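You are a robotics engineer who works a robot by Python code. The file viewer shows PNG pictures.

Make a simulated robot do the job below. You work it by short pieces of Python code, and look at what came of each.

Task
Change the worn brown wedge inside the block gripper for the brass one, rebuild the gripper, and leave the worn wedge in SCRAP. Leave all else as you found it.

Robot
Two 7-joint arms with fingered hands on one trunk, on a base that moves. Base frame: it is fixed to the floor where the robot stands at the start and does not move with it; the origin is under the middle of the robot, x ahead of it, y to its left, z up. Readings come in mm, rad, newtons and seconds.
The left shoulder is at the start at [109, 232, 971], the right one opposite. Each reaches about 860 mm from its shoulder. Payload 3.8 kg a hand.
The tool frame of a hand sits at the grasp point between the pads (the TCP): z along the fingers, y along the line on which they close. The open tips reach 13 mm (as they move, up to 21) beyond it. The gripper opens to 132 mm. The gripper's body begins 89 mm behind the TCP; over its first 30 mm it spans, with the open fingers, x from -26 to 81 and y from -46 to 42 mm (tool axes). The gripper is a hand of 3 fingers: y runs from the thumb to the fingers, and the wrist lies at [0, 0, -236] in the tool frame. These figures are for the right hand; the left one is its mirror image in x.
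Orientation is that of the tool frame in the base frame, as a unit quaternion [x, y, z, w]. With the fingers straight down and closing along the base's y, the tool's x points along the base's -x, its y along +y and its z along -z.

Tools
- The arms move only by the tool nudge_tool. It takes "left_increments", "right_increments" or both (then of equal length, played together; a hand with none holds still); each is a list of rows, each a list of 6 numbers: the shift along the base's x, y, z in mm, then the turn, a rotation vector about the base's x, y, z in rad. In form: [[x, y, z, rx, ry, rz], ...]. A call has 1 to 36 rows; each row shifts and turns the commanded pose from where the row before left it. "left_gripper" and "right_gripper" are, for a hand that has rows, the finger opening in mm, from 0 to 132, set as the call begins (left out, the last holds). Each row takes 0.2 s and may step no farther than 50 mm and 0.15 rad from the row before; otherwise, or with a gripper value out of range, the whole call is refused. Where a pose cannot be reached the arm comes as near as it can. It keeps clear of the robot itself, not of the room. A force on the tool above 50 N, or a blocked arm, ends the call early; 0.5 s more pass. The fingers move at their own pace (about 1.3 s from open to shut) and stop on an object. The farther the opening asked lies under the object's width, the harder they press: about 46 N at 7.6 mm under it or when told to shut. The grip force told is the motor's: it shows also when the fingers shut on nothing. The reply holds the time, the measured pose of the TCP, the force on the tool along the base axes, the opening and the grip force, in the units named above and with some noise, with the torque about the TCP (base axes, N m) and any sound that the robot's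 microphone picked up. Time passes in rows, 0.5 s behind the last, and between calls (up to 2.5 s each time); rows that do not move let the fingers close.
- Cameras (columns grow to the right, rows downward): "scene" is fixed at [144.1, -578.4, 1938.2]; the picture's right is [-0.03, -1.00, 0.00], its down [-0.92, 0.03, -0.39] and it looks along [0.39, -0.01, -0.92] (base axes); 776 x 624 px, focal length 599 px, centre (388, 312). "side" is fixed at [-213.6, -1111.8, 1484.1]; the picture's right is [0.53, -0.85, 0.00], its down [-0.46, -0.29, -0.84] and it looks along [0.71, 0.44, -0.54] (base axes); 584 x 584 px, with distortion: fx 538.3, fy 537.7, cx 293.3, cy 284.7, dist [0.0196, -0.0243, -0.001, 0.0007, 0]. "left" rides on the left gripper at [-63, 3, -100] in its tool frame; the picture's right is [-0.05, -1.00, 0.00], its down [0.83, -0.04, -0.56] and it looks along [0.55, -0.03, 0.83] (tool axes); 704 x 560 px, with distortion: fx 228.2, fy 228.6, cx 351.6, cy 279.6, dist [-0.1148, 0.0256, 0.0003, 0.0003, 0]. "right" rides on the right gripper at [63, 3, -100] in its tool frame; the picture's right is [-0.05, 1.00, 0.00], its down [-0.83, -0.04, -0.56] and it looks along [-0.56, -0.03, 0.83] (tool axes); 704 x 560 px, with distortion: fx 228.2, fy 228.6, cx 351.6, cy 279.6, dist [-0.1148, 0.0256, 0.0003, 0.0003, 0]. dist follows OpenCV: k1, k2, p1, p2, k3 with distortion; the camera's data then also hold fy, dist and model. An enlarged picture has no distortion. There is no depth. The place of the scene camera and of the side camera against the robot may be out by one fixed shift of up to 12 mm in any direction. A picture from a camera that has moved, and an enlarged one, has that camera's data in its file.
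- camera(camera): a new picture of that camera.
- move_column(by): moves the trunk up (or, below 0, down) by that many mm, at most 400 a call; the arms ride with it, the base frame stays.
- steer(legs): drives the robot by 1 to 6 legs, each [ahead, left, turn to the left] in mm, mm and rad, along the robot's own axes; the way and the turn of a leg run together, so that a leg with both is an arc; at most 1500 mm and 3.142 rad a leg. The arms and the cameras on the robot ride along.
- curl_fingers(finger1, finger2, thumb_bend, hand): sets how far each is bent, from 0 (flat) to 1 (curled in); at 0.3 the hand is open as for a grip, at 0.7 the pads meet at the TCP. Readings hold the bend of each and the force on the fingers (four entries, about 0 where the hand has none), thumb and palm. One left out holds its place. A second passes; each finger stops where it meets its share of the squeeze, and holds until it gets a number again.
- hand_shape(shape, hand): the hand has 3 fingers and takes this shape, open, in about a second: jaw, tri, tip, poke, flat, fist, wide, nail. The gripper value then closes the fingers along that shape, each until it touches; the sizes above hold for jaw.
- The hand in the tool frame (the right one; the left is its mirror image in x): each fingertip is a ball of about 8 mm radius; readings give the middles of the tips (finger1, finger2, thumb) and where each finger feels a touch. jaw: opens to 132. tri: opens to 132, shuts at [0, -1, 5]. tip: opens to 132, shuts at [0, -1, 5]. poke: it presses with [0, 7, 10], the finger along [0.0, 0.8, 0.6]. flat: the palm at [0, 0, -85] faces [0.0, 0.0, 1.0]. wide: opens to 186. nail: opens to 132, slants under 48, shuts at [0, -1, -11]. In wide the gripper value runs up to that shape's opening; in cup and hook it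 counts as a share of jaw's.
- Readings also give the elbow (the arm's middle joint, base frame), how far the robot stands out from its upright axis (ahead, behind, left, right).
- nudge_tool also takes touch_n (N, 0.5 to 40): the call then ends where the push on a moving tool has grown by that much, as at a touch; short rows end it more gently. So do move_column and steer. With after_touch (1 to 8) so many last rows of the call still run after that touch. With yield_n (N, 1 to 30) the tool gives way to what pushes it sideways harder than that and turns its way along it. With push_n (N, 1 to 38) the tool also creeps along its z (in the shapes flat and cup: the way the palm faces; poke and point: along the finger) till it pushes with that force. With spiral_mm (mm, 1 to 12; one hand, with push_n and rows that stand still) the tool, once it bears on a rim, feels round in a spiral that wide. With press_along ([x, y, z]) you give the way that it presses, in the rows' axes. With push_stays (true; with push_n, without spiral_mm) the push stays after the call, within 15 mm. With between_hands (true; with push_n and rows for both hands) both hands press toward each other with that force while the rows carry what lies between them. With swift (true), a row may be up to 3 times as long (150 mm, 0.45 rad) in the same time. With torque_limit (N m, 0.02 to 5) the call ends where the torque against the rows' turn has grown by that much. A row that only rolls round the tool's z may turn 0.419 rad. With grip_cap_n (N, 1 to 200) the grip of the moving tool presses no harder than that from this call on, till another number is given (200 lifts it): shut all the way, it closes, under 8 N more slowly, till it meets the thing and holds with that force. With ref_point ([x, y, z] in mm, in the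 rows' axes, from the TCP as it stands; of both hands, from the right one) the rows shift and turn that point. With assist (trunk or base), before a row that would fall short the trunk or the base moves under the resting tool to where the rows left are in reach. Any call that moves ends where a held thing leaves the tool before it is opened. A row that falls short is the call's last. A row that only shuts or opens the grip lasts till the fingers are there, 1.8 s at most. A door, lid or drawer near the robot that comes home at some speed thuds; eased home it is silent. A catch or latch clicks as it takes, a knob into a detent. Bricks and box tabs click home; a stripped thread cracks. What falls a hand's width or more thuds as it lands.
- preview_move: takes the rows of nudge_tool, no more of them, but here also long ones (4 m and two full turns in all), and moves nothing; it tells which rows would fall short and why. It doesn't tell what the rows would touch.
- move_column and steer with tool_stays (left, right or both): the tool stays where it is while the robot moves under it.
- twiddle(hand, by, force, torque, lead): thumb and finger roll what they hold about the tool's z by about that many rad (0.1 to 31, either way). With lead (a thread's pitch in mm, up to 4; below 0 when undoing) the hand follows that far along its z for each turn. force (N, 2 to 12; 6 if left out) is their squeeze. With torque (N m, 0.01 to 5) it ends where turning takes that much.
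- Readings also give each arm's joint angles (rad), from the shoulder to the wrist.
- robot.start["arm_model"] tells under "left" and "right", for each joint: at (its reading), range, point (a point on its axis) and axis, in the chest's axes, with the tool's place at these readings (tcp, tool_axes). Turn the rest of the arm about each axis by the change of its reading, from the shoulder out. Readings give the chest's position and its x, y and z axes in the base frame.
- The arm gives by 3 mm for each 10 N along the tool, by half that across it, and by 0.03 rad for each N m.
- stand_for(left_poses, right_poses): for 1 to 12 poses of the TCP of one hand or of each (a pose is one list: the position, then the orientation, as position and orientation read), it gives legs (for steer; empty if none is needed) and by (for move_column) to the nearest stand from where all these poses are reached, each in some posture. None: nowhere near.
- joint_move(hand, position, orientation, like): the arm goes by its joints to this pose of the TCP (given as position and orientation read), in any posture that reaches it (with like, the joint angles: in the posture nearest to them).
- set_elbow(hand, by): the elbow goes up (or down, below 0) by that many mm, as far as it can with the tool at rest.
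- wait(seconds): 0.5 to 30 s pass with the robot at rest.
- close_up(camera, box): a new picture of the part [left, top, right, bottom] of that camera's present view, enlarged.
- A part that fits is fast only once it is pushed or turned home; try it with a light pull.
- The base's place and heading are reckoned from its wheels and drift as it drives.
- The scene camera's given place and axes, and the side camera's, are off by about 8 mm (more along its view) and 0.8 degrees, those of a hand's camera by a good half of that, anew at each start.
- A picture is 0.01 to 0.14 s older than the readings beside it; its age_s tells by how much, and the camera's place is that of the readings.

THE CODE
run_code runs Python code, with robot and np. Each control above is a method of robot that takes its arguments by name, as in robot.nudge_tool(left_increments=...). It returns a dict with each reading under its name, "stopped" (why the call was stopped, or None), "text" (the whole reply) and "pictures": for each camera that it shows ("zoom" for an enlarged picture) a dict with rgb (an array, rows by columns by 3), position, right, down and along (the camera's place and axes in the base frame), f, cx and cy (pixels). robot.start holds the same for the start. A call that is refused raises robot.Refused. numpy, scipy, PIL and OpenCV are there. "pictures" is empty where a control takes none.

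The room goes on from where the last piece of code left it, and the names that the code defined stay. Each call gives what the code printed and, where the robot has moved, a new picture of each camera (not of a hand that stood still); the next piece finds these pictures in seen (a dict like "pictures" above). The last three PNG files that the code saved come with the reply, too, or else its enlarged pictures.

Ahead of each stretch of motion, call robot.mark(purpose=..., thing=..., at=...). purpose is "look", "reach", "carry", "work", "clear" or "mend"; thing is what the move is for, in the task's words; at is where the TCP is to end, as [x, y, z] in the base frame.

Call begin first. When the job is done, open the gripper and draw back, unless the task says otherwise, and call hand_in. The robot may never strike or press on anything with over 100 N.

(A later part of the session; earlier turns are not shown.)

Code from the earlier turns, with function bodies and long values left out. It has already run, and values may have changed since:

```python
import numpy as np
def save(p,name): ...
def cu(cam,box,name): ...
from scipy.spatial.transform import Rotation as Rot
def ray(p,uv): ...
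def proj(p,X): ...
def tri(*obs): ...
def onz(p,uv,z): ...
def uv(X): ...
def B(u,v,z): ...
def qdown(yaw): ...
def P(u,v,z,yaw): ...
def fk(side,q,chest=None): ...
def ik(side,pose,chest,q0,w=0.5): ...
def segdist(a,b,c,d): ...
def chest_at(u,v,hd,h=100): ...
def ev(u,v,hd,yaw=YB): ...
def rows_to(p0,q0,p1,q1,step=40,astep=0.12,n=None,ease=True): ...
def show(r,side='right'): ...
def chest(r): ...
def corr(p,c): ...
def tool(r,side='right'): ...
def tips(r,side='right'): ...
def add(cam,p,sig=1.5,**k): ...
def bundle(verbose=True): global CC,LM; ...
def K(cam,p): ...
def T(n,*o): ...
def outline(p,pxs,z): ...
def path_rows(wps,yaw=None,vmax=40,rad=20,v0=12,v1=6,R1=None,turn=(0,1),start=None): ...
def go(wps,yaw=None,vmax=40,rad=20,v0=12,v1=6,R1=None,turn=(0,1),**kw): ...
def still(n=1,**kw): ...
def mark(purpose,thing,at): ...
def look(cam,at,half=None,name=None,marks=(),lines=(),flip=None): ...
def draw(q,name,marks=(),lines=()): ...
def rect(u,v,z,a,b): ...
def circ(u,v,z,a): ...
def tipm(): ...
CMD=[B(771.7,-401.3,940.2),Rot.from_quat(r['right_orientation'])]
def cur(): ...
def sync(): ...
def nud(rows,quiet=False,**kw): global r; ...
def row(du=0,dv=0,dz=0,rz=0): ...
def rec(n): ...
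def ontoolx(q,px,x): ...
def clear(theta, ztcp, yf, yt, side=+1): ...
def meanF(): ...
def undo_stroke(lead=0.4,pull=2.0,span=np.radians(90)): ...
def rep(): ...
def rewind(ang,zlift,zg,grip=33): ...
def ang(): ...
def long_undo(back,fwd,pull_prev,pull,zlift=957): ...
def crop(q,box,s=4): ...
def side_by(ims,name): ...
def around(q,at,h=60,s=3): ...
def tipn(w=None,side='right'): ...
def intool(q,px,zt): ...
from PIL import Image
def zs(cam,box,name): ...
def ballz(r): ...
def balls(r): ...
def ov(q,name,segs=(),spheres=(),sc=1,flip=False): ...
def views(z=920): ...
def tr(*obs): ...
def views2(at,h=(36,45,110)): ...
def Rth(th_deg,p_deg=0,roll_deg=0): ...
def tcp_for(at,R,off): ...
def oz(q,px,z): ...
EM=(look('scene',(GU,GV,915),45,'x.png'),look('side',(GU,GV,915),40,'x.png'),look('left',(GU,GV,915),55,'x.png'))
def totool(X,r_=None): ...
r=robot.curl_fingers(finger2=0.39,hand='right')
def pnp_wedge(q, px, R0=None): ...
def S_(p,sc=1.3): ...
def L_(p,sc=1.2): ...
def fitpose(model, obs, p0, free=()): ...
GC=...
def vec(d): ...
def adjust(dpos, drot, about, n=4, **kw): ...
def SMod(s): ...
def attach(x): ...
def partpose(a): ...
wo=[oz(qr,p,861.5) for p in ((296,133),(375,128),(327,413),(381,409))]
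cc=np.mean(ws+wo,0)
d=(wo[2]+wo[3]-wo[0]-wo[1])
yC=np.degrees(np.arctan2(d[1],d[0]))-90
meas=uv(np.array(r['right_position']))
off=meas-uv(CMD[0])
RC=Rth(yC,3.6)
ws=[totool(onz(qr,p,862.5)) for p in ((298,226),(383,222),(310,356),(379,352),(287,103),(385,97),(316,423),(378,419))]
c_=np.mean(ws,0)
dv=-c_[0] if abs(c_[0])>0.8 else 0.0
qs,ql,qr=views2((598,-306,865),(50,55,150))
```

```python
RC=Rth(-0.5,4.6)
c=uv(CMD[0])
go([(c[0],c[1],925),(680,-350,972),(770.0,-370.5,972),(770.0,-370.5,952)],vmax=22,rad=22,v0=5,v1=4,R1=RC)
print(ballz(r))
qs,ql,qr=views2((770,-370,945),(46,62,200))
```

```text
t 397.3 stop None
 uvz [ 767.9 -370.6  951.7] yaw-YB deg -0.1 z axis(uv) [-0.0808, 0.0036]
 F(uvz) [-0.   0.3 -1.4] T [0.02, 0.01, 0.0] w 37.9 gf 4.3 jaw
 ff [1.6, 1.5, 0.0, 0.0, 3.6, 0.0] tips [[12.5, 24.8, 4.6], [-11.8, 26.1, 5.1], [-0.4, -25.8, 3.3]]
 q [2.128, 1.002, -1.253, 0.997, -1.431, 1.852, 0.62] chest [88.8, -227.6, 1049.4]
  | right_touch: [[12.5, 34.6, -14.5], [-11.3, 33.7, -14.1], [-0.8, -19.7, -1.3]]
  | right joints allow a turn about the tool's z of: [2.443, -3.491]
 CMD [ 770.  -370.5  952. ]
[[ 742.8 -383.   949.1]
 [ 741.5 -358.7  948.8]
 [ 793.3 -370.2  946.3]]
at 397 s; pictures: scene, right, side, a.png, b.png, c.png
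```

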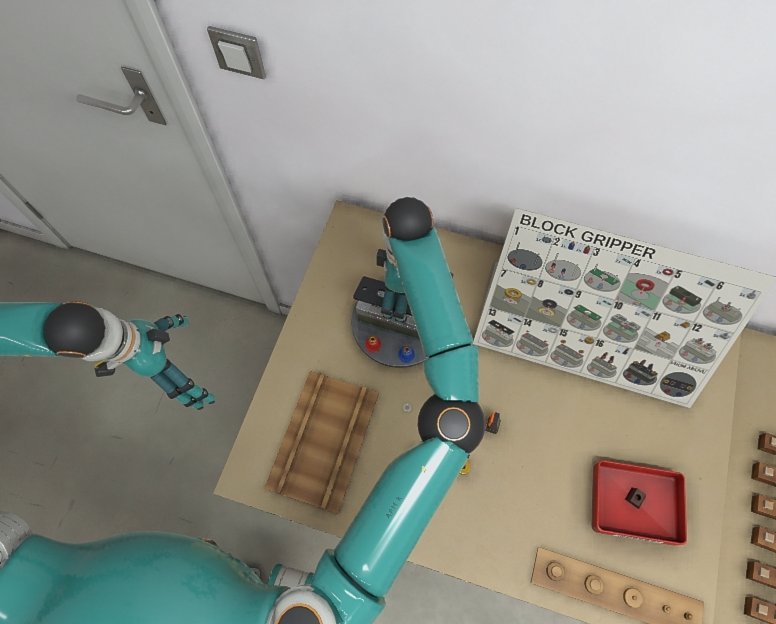

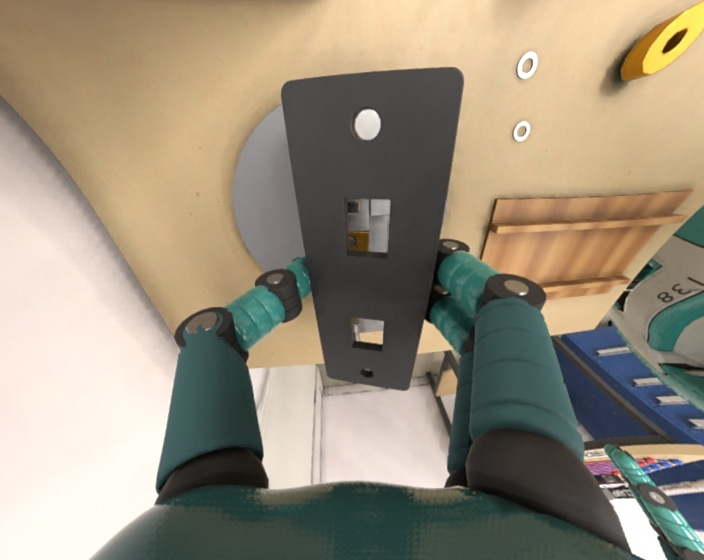

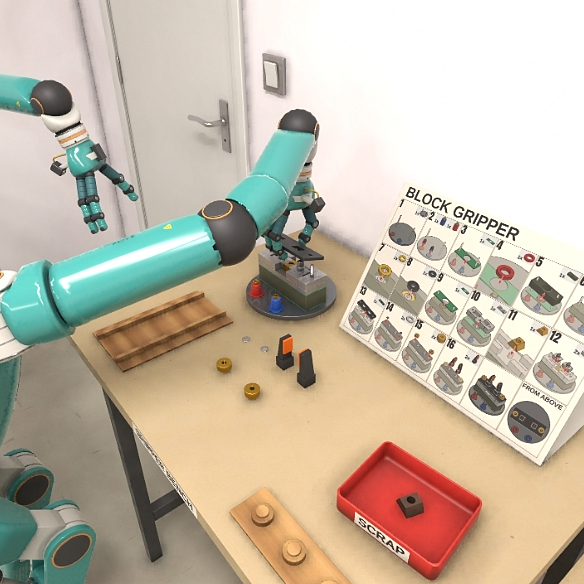

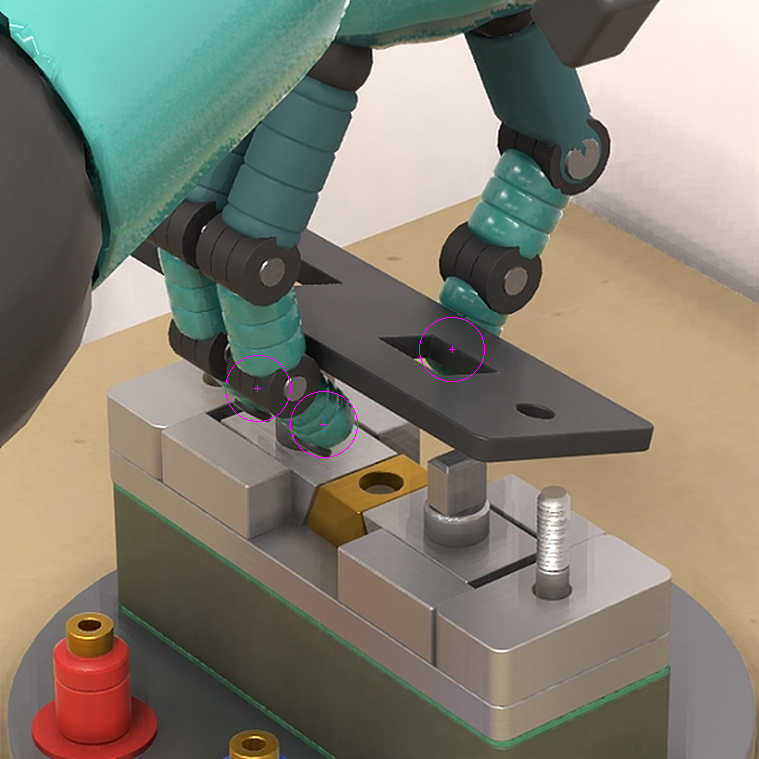

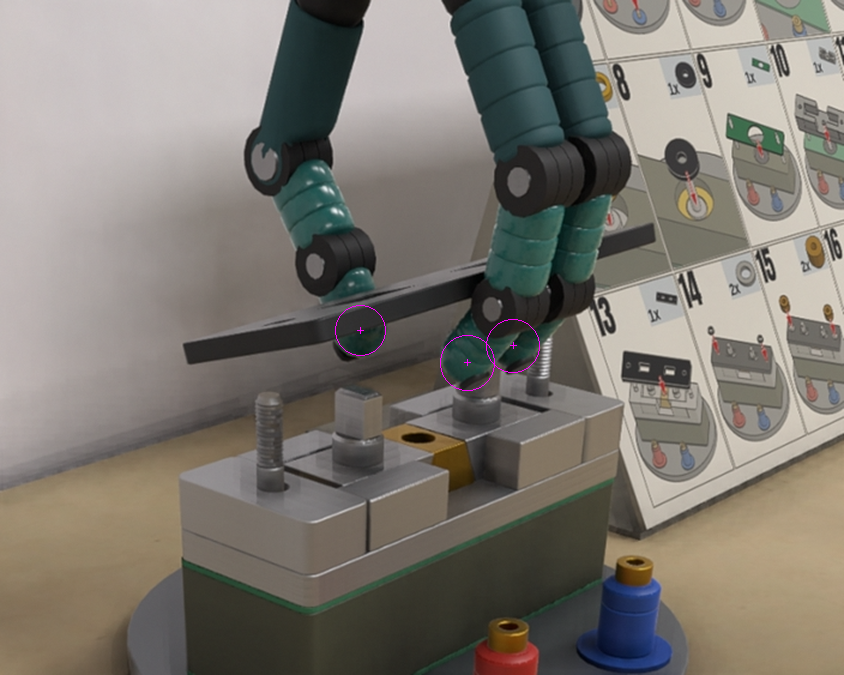

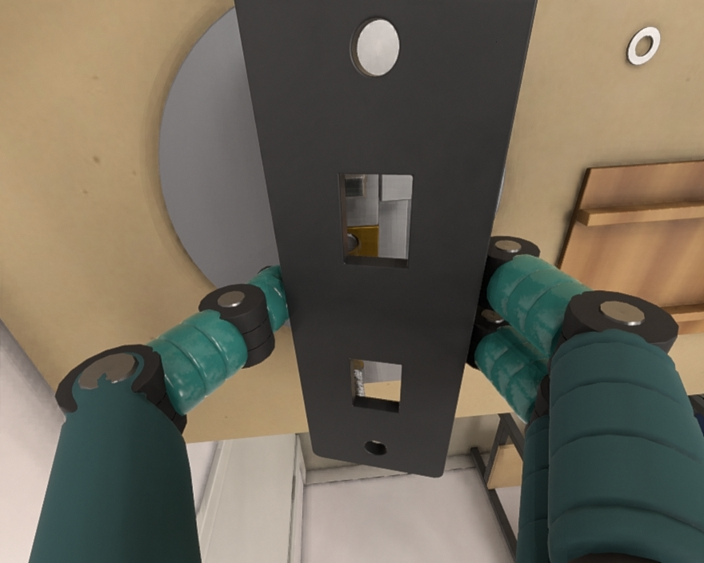

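```python
CM=dict(hR=(0,-66.15,5.8),hL=(0,66.15,5.8),rBO=(8.8,-42.8,5.8),rFO=(-8.8,-42.8,5.8),rFI=(-8.8,-18,5.8),rBI=(8.8,-18,5.8),lBO=(8.8,42.8,5.8),lFO=(-8.8,42.8,5.8),lFI=(-8.8,18,5.8),lBI=(8.8,18,5.8),
        cFLb=(-26.8,78.8,0),cBLb=(26.8,78.8,0),cFRb=(-26.8,-78.8,0),cBRb=(26.8,-78.8,0))
obs=[(qs,{k:S_(v) for k,v in dict(hR=(536,411),rFI=(380,337),rBI=(431,336),rBO=(498,373),rFO=(446,376)).items()},[],None),
     (ql,{k:L_(v) for k,v in dict(cFLb=(322,340)).items()},[],None),
     (qr,dict(hR=(375,47),rBO=(339,174),rFO=(413,175),rFI=(409,268),rBI=(343,264),lBI=(351,359),lFI=(402,365),lFO=(399,412),lBO=(353,405),hL=(375,447)),[],0)]
x,rms,fu=fitpose(CM,obs,[0,15,0,765,-370,958]); print(np.round(x,2),rms)
print(tr((qs,S_((553,494))),(ql,L_((541,332)))) , tr((qs,S_((553,494))),(EM[0],(692,345)),(EM[2],(230,396))), tr((EM[1],(150,114)),(EM[0],(101,171)),(EM[2],(490,320))))
```

```text
[  -1.6   18.1   -0.5  762.6 -370.1  961.6    0.3    0.3   -1.9] 0.3115855517028696
(array([ 769.7, -435.1,  941.1]), [[-2.7, 7.2], [2.8, 5.3]]) (array([ 769.5, -436.6,  944.6]), [[0.4, -0.3], [-0.1, 1.5], [0.6, 0.2]]) (array([ 770.5, -304.1,  944.3]), [[-0.3, 0.3], [0.5, 0.8], [0.8, 0.6]])
at 397 s; pictures: none, as the robot has not moved
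```

```python
def adjust_to(x,tg,n=4,**kw):
    dR=(Rot.from_rotvec(np.radians(tg[:3]))*Rot.from_rotvec(np.radians(x[:3])).inv()).as_rotvec()
    return adjust(np.array(tg[3:6])-x[3:6],np.degrees(dR),x[3:6],n,**kw)
A=attach(x)
adjust_to(x,(0,5,-0.4,770.0,-370.35,949.0),7)
print(np.round(partpose(A),1), ballz(r))
qs,ql,qr=views2((770,-370,942),(46,62,200))
```

```text
t 398.8 stop stopped in row 6 (right hand): the held thing left the tool; the commanded pose is now the measured one
 uvz [ 775.1 -369.4  946.3] yaw-YB deg -0.19 z axis(uv) [0.0421, 0.0142]
 F(uvz) [ 0.7  0.5 -1.7] T [0.0, 0.01, 0.0] w 39.1 gf 0.0 jaw
 ff [0.0, 0.0, 0.0, 0.1, 0.1, 0.0] tips [[12.4, 27.8, 4.6], [-11.8, 27.7, 6.2], [0.6, -28.4, 4.1]]
 q [2.093, 1.086, -1.257, 1.18, -1.461, 1.716, 0.698] chest [87.5, -226.9, 1052.9]
  | right joints allow a turn about the tool's z of: [2.269, -3.665]
  | stopped in row 6 (right hand): the held thing left the tool; the commanded pose is now the measured one
 CMD [ 775.1 -369.4  946.3]
[  -0.9   11.1   -0.6  768.7 -369.   955.5] [[ 747.5 -381.7  940.4]
 [ 747.7 -357.5  939.1]
 [ 803.7 -370.1  943.4]]
at 399 s; pictures: scene, right, side, a.png, b.png, c.png
```

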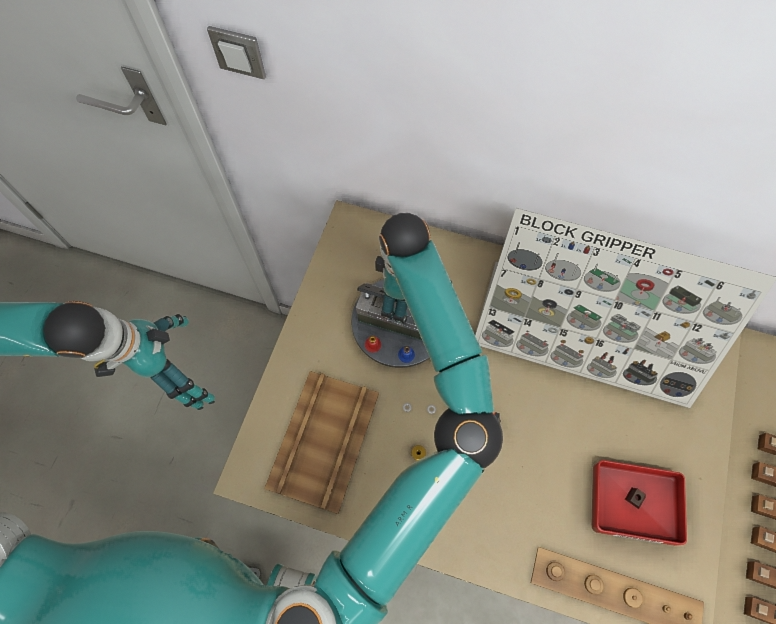

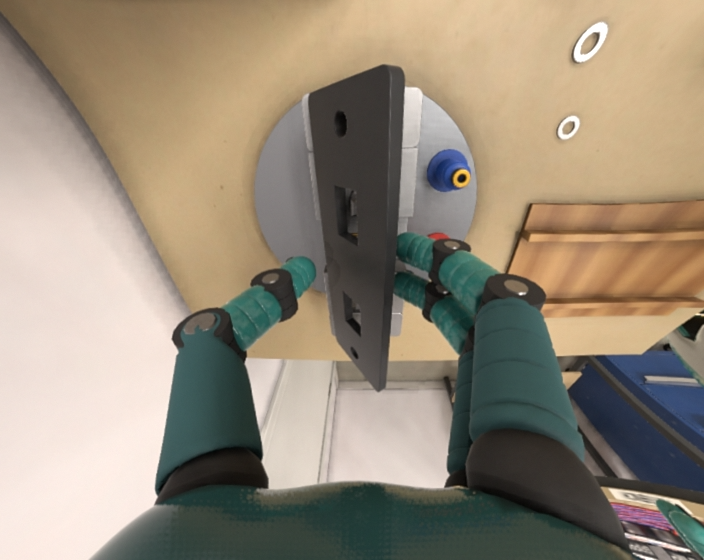

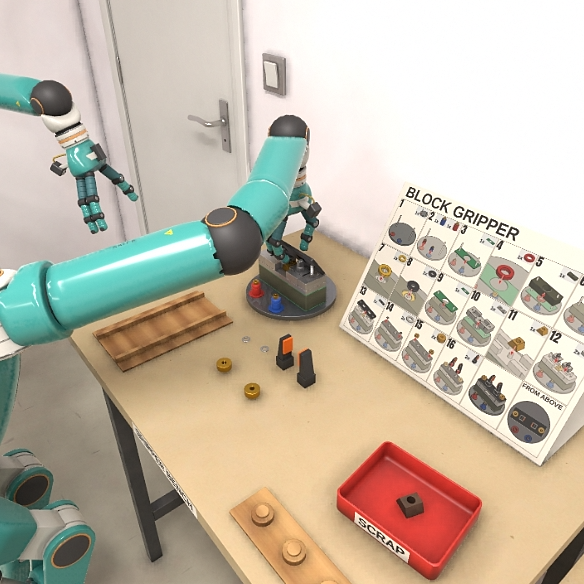

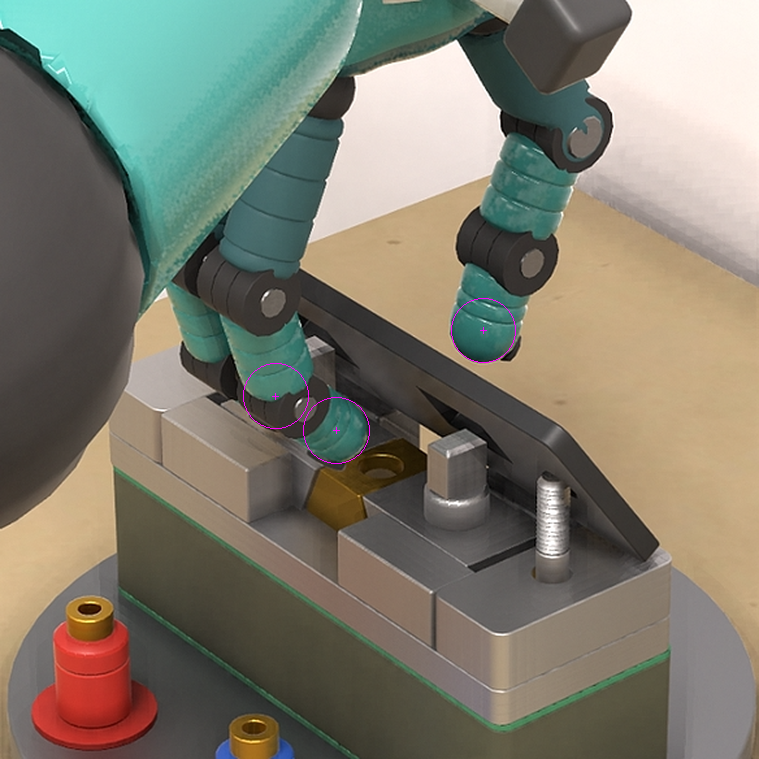

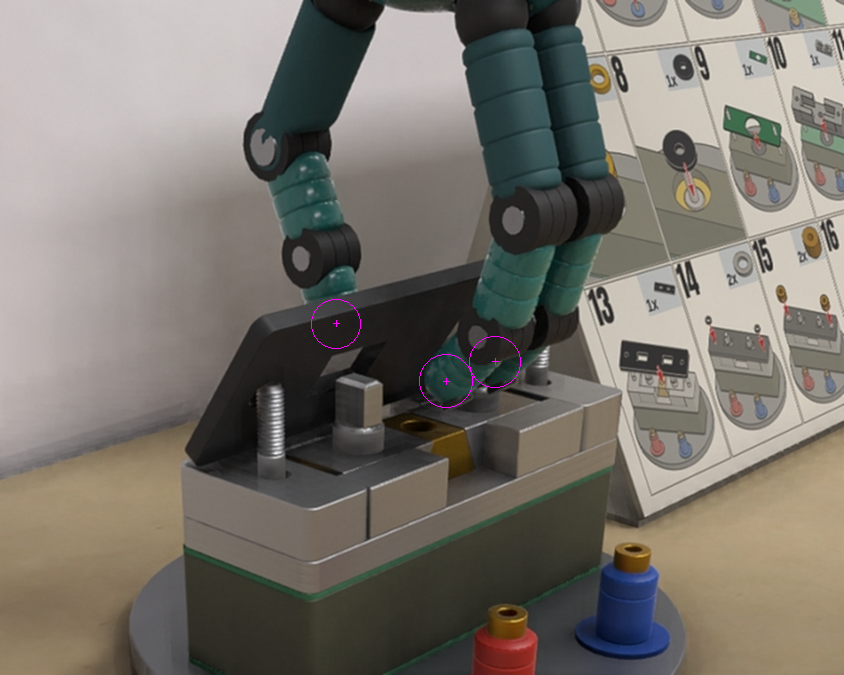

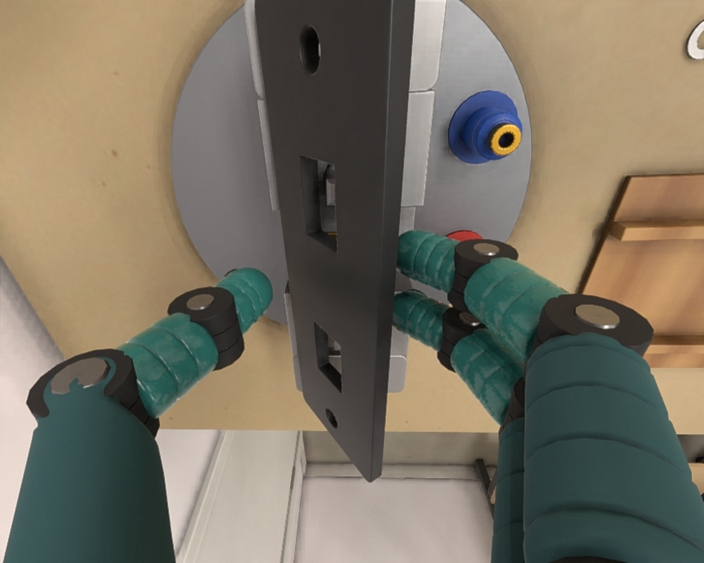

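```python
qs=look('side',(775,-400,935),34,'a.png')
ql=look('left',(778,-330,935),42,'b.png')
qr=look('right',(775,-370,940),170,'c.png')
qc=look('scene',(775,-370,935),50,'x.png')
for q_,n_ in zip((qs,ql,qr),'abc'): 
    im=Image.fromarray(q_['rgb'])
    if n_=='b': im=im.rotate(180)
    im=im.resize((int(im.width*1.4),int(im.height*1.4)),Image.LANCZOS)
    im=Image.fromarray((255*(np.array(im)/255.)**0.6).astype(np.uint8)); im.save(n_+'.png')
```

```text
at 399 s; pictures: a.png, b.png, c.png
```

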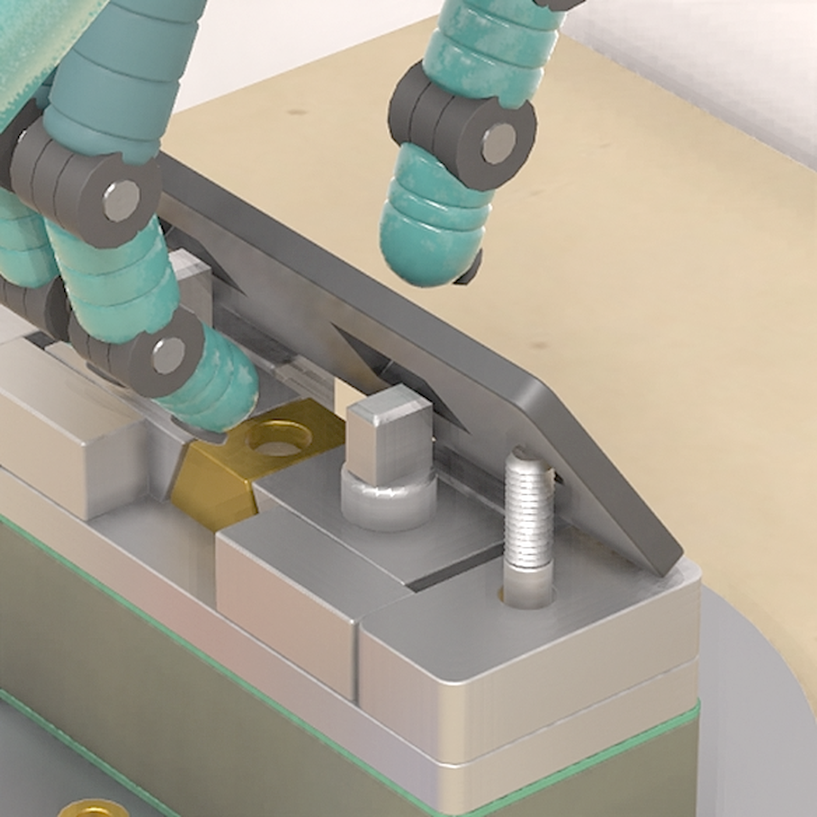

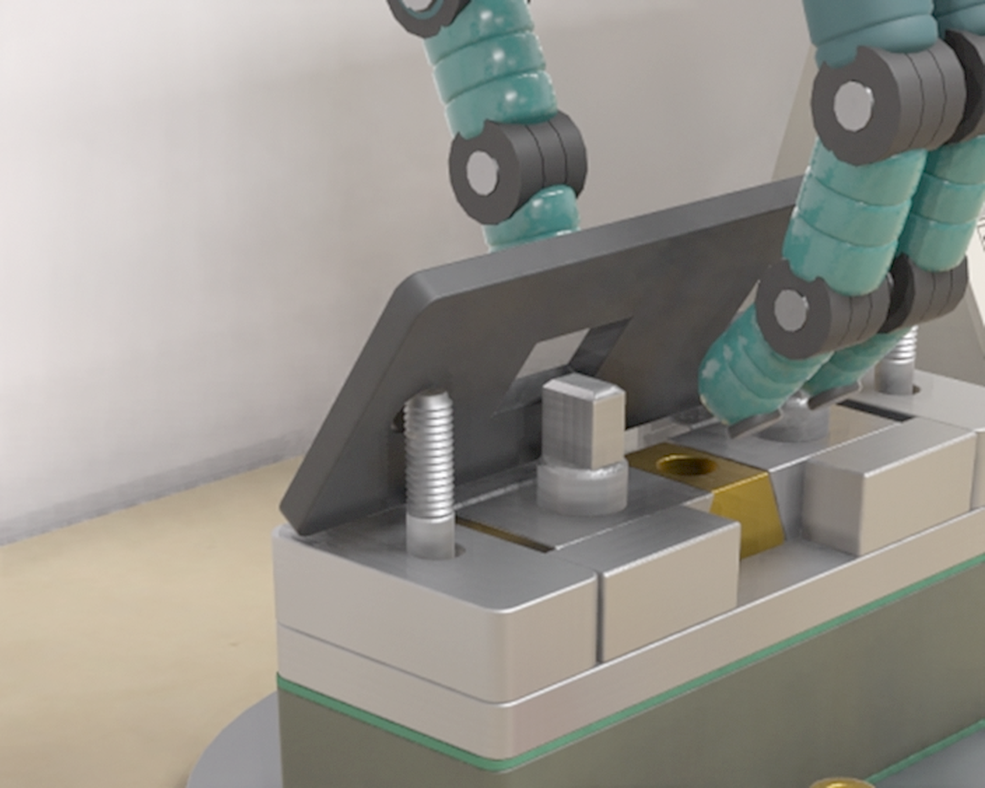

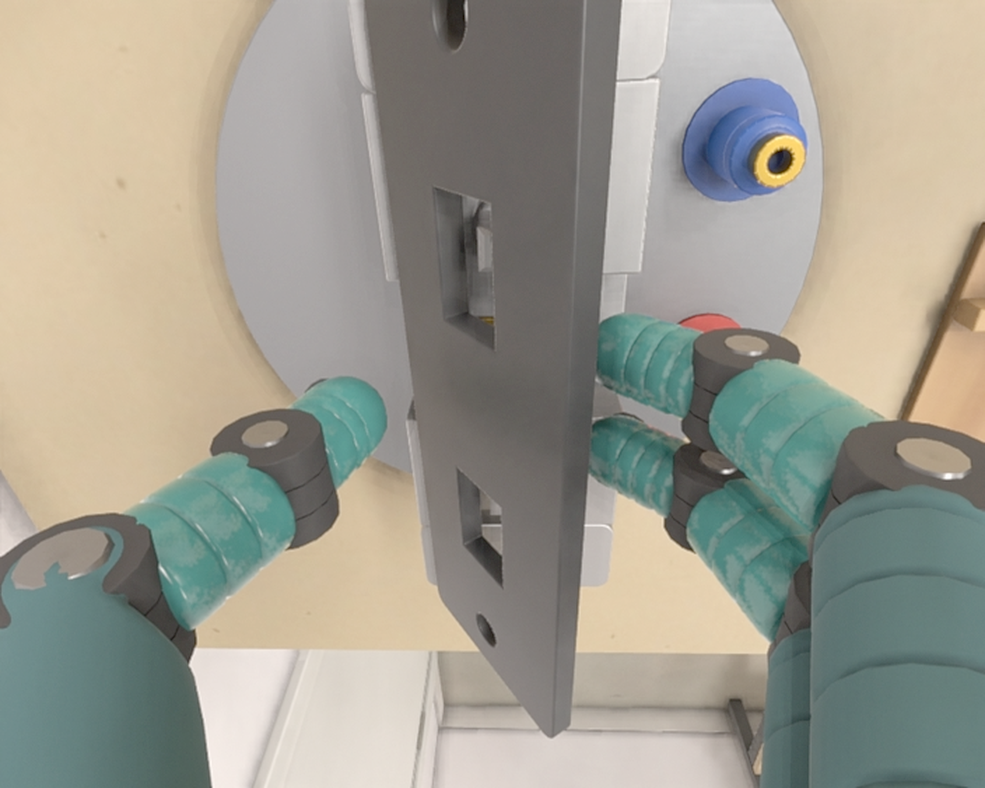

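```python
CM.update({k+'b':(v[0],v[1],0) for k,v in list(CM.items()) if k[0] in 'rlh' and not k.endswith('b')})
H_=lambda p:(p[0]/1.4,p[1]/1.4)
obs=[(qs,{k:S_(v,1.4) for k,v in dict(rFIb=(331,321),rBOb=(469,432)).items()},[],None),
     (ql,{k:L_(v,1.4) for k,v in dict(lFIb=(632,318),lBOb=(495,412)).items()},[],None),
     (qr,{k:H_(v) for k,v in dict(rBO=(433,187),rFO=(492,203),rFI=(495,350),rBI=(442,316),lBI=(457,467),lFI=(501,510),lFO=(503,588),lBO=(463,540),hL=(486,630)).items()},[(GC['RFo'],H_((643,272))),(GC['RBo'],H_((386,280)))],0)]
x,rms,fu=fitpose(CM,obs,[0,53,0,777,-370,940]); print(np.round(x,2),rms)
Rm=Rot.from_rotvec(np.radians(x[:3]))
for k,m in dict(hR=(0,-66.15,0),hL=(0,66.15,0),ER=(28,-76,0),EL=(28,76,0),E=(28,0,0),Et=(28,0,5.8),F=(-28,0,0)).items(): print(k,np.round(Rm.apply(m)+x[3:6],1))
def drawcover(q,x,name,sc=1.4,flip=False,extra=()):
    Rm=Rot.from_rotvec(np.radians(x[:3])); W=lambda m:tuple(Rm.apply(m)+x[3:6]); segs=[]
    for zz in (0,5.8):
        for poly in ([(28,80),(28,-80),(-28,-80),(-28,80)],[(8.8,18),(8.8,42.8),(-8.8,42.8),(-8.8,18)],[(8.8,-18),(8.8,-42.8),(-8.8,-42.8),(-8.8,-18)],
                     [(4.85*np.cos(a),66.15+4.85*np.sin(a)) for a in np.linspace(0,6.283,12,endpoint=False)],[(4.85*np.cos(a),-66.15+4.85*np.sin(a)) for a in np.linspace(0,6.283,12,endpoint=False)]):
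            for a,b in zip(poly,poly[1:]+poly[:1]): segs.append((W((*a,zz)),W((*b,zz)),'lime' if zz==0 else 'red'))
    q2=dict(q); q2['rgb']=(255*(q['rgb']/255.)**0.7).astype(np.uint8)
    ov(q2,name,segs,extra,sc,flip)
drawcover(qs,x,'a.png'); drawcover(ql,x,'b.png',flip=True)
qc=look('scene',(775,-310,935),25,'x.png'); drawcover(qc,x,'c.png',1.0)
```

```text
[  -0.5   54.3   -0.3  772.4 -370.1  941.5    1.1    1.3   -1. ] 0.45289623109132365
hR [ 772.4 -436.3  942.2]
hL [ 772.4 -304.   940.8]
ER [ 788.7 -446.4  919.6]
EL [ 788.7 -294.4  918. ]
E [ 788.7 -370.4  918.8]
Et [ 793.4 -370.3  922.2]
F [ 756.  -369.9  964.3]
at 399 s; pictures: b.png, x.png, c.png
```

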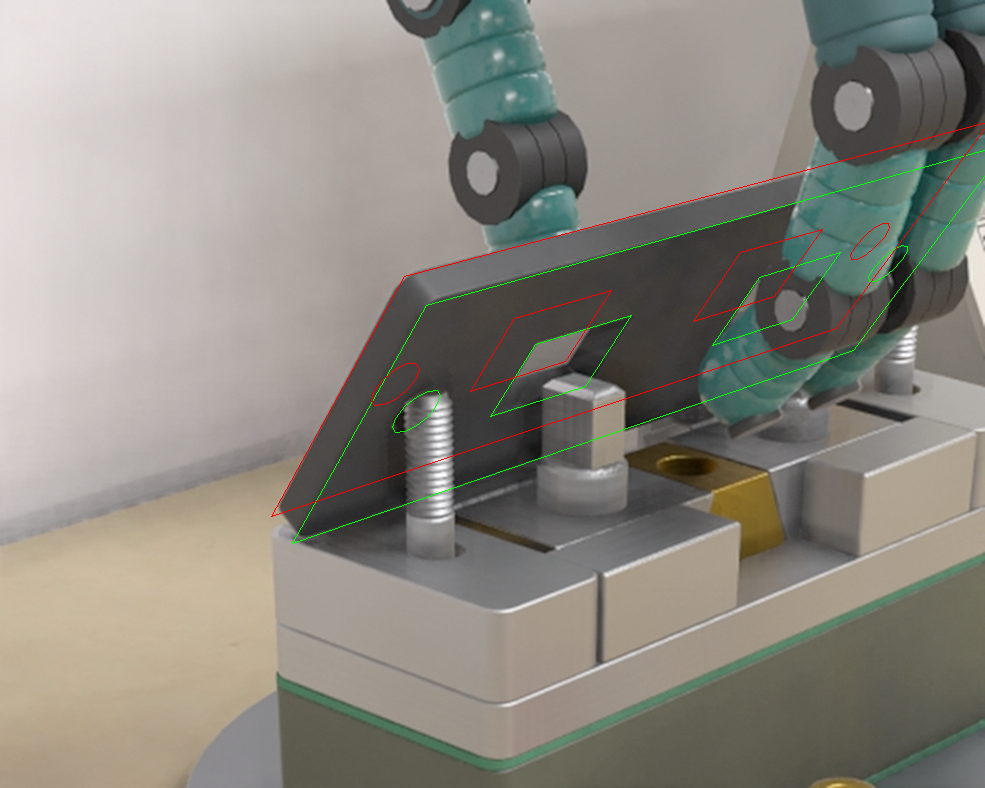

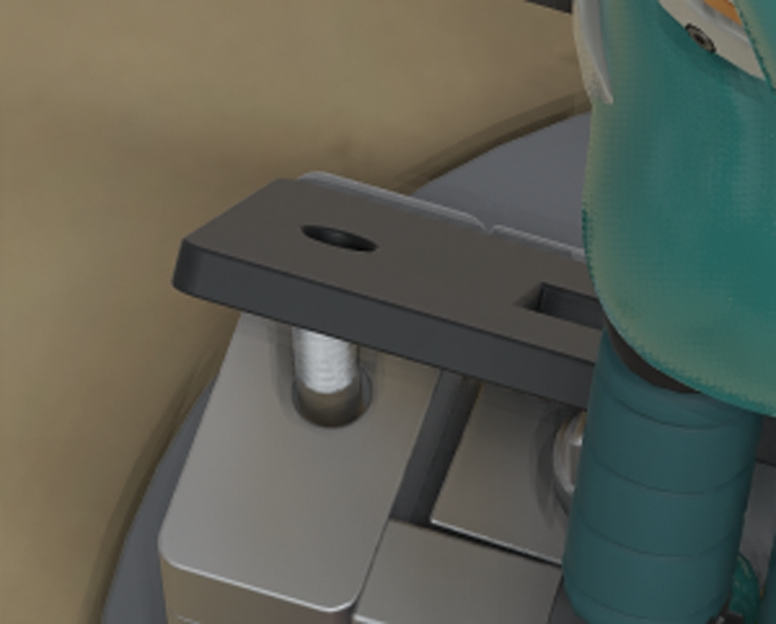

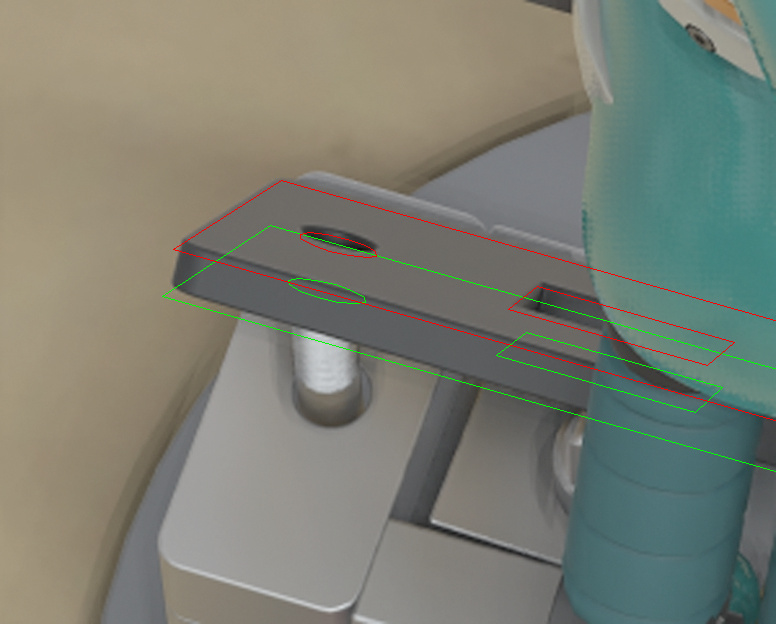

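```python
import inspect
print(CMD)
views2((780,-370,935),(45,70,170))
```

```text
[array([ 610.5, -603.8,  946.3]), Rotation.from_matrix(array([[-0.3, -0.9,  0. ],
                            [-0.9,  0.3, -0. ],
                            [-0. , -0. , -1. ]]))]
at 399 s; pictures: a.png, b.png, c.png
```

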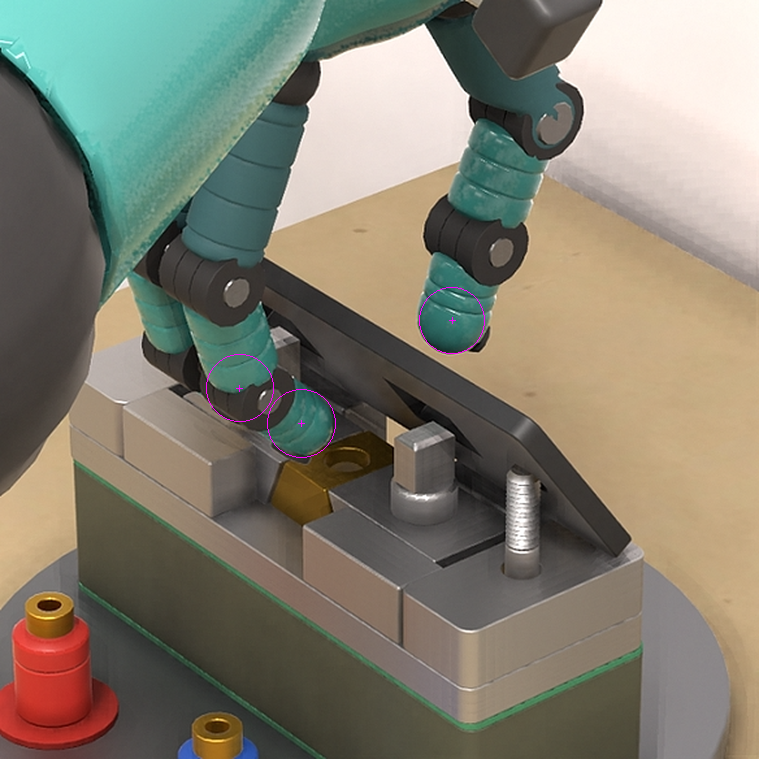

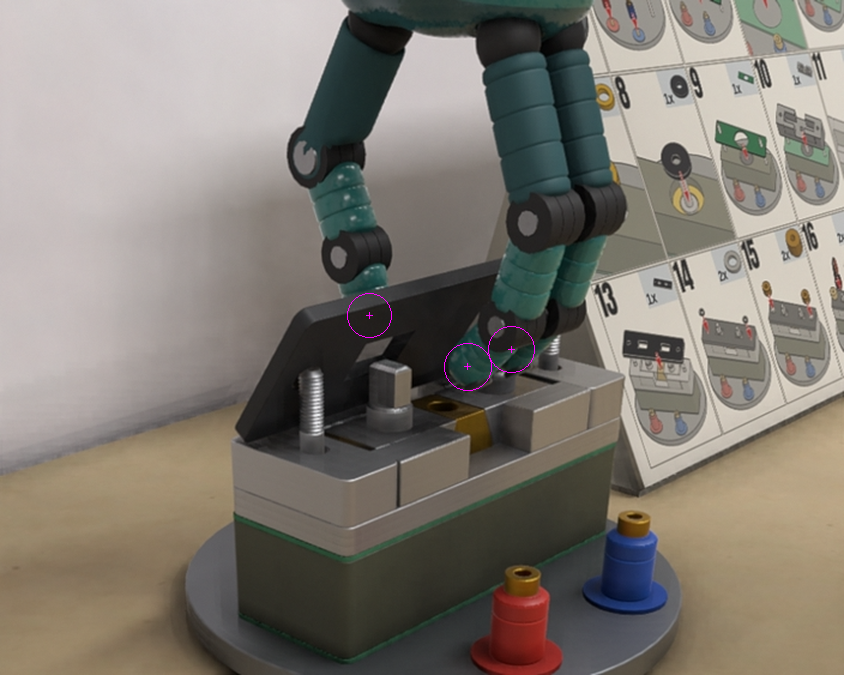

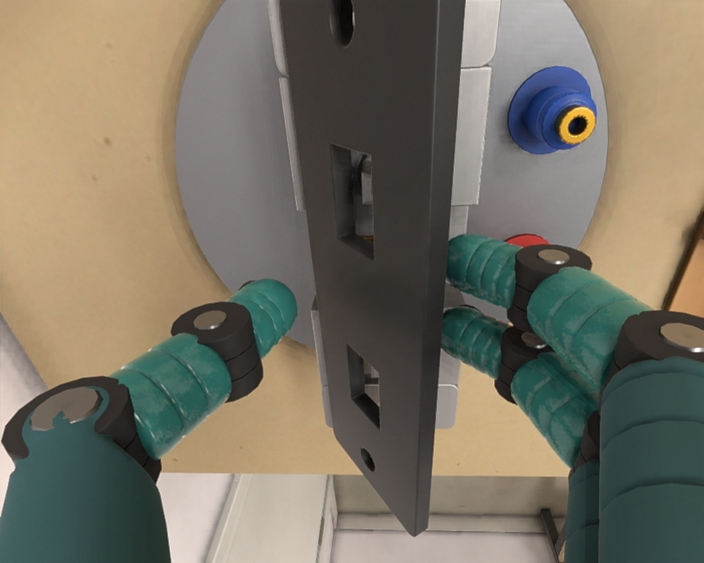

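```python
print(r['right_fingertips'],r['right_joint angles'],ballz(r))
print([ (j['range']) for j in robot.start['arm_model']['right']['joints']] if 'joints' in robot.start['arm_model']['right'] else robot.start['arm_model']['right'])
TH=np.array([0,-38.5,3.7])
for p in (14,20,25,30):
    R1=Rth(0,p); t=tcp_for((806,-370.5,912.5),R1,TH)
    rows=path_rows([tuple(t)],R1=R1,vmax=15)
    pv=robot.preview_move(right_increments=rows)
    print(p,t,len(rows),pv['text'][:400])
sc=robot.camera(camera='scene')['pictures']['scene']
from PIL import Image
Image.fromarray(sc['rgb']).save('a.png')
sd=robot.camera(camera='side')['pictures']['side']
Image.fromarray(sd['rgb']).resize((876,876)).save('b.png')
```

```text
[[12.4, 27.8, 4.6], [-11.8, 27.7, 6.2], [0.6, -28.4, 4.1]] [2.093, 1.086, -1.257, 1.18, -1.461, 1.716, 0.698] [[ 747.5 -381.7  940.4]
 [ 747.7 -357.5  939.1]
 [ 803.7 -370.1  943.4]]
{'at': [1.09327, 2.56005, 0.1679, 1.69175, -0.50405, 2.00137, 2.09282], 'range': [[-1.15192, 2.96706], [-0.40143, 2.56563], [-2.56563, 2.56563], [0.03491, 2.51327], [-2.86234, 2.86234], [-2.00713, 2.00713], [-3.00197, 3.00197]], 'point': [[20.0, -173.9, 0.0], [38.1, -239.7, 10.5], [-16.5, -302.6, 59.6], [-134.0, -438.3, 199.6], [-110.8, -412.9, 293.2], [-29.0, -321.1, 453.9], [2.6, -321.1, 408.9]], 'axis': [[0.0, -0.9553, 0.2955], [-0.4595, -0.2625, -0.8485], [-0.5648, -0.651, 0.5072], [-0.7526, 0.6584, 0.007], [0.4042, 0.4536, 0.7943], [-0.408, 0.8666, -0.2873], [0.5752, -0.0004, -0.818]], 'slides': [False, False, False, False, False, False, False], 'tcp': [106.9, -321.2, 260.6], 'tool_axes': [[-0.818, -0.0004, -0.5752], [-0.0001, 1.0, -0.0006], [0.5752, -0.0004, -0.818]]}
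14 [ 769.5 -370.5  925.4] 3 every row is in reach
right fingertips at the last pose, as now bent (base frame): [[574.0, -606.0, 928.0], [581.0, -583.0, 927.0], [630.0, -612.0, 915.0]]
20 [ 771.1 -370.5  929.1] 3 every row is in reach
right fingertips at the last pose, as now bent (base frame): [[576.0, -606.0, 935.0], [583.0, -583.0, 934.0], [630.0, -613.0, 916.0]]
25 [ 772.7 -370.5  932.1] 4 right hand would fall short: row 4 (row 4: joint 6 at its end (1 is at the shoulder); short by 4.0 mm and 0.122 rad; no clear posture reaches the last pose from here; it does with the base 100.0 mm ahead and 0.0 to the left; it does with the tool turned by [-0.175, -0.489, 0.0] rad about the base axes; with assist the robot looks for a place from which the rows are in reach)
right fingertips at th
30 [ 774.5 -370.5  935. ] 5 right hand would fall short: row 4, 5 (row 4: joint 6 at its end (1 is at the shoulder); short by 2.0 mm and 0.105 rad; no clear posture reaches the last pose from here; it does with the base 100.0 mm ahead and 0.0 to the left; it does with the tool turned by [-0.175, -0.489, 0.0] rad about the base axes; with assist the robot looks for a place from which the rows are in reach)
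right fingertips at
at 399 s; pictures: scene, side, a.png, b.png
```

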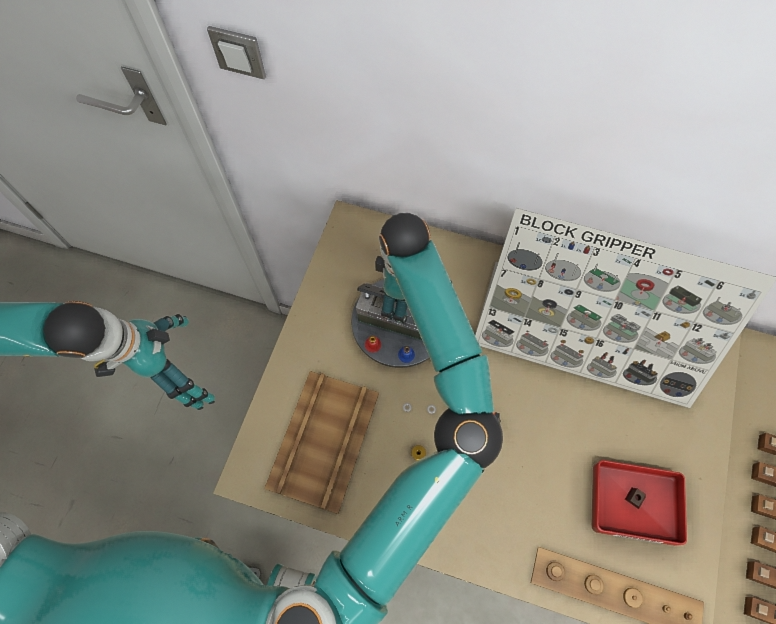

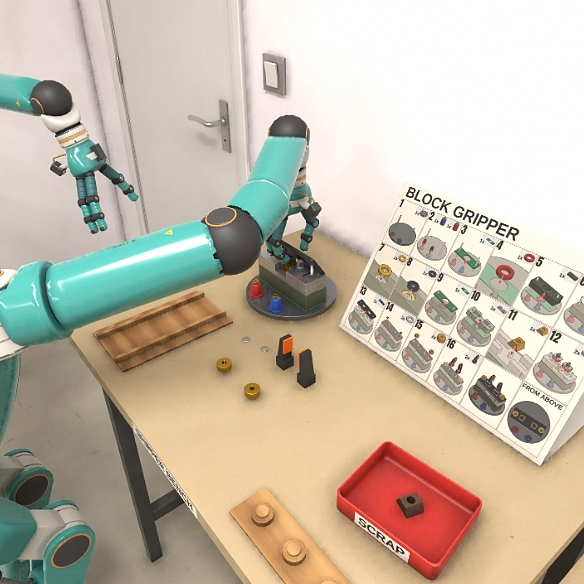

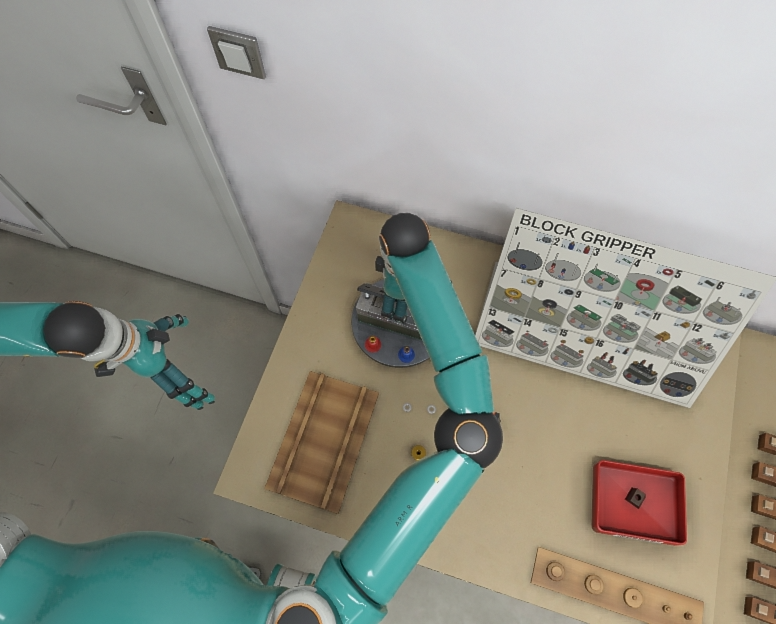

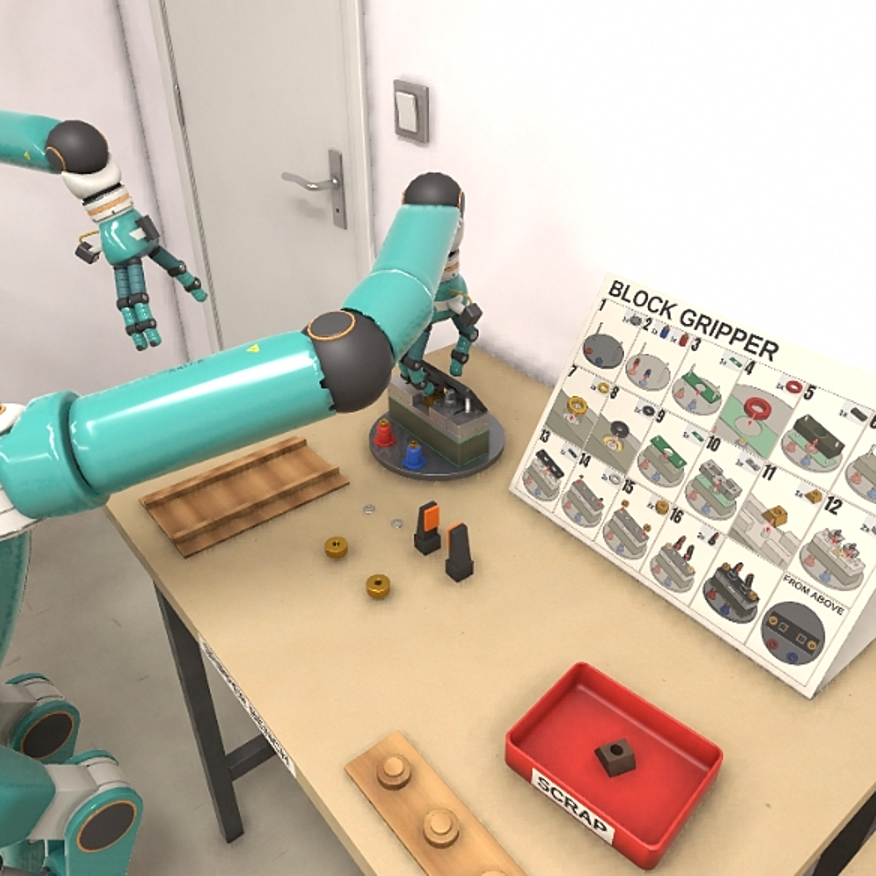

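```python
qsc=K('scene',sc)
print('table back',oz(qsc,(335,201),839.5),oz(qsc,(505,241),839.5))
R1=Rth(0,16); t=tcp_for((808,-370.5,912.8),R1,TH); print(t)
mark('mend','cover',tuple(t))
go([tuple(t)],R1=R1,vmax=6,v0=3,v1=3,grip=60,quiet=True); rep(); print(ballz(r), r['right_fingertips'], r['right_joint angles'])
qs,ql,qr=views2((785,-370,930),(45,70,170))
```

```text
table back [1001.4 -149.6  839.5] [1016.2 -528.1  839.5]
[ 772.  -370.5  927. ]
400.1 [ 772.  -369.6  928.3] cmd [ 772.  -370.5  927. ] F [-0.6 -0.2 -1. ] T [0.01, -0.02, -0.01] w 59.3 0.0 [] None
[[ 733.6 -382.   934.6]
 [ 734.6 -357.6  932.8]
 [ 808.9 -369.5  913.1]] [[12.3, 38.7, 4.6], [-12.1, 37.1, 6.1], [0.1, -39.7, 4.3]] [2.129, 0.771, -1.328, 0.522, -1.415, 1.977, 0.365]
at 400 s; pictures: scene, right, side, a.png, b.png, c.png
```

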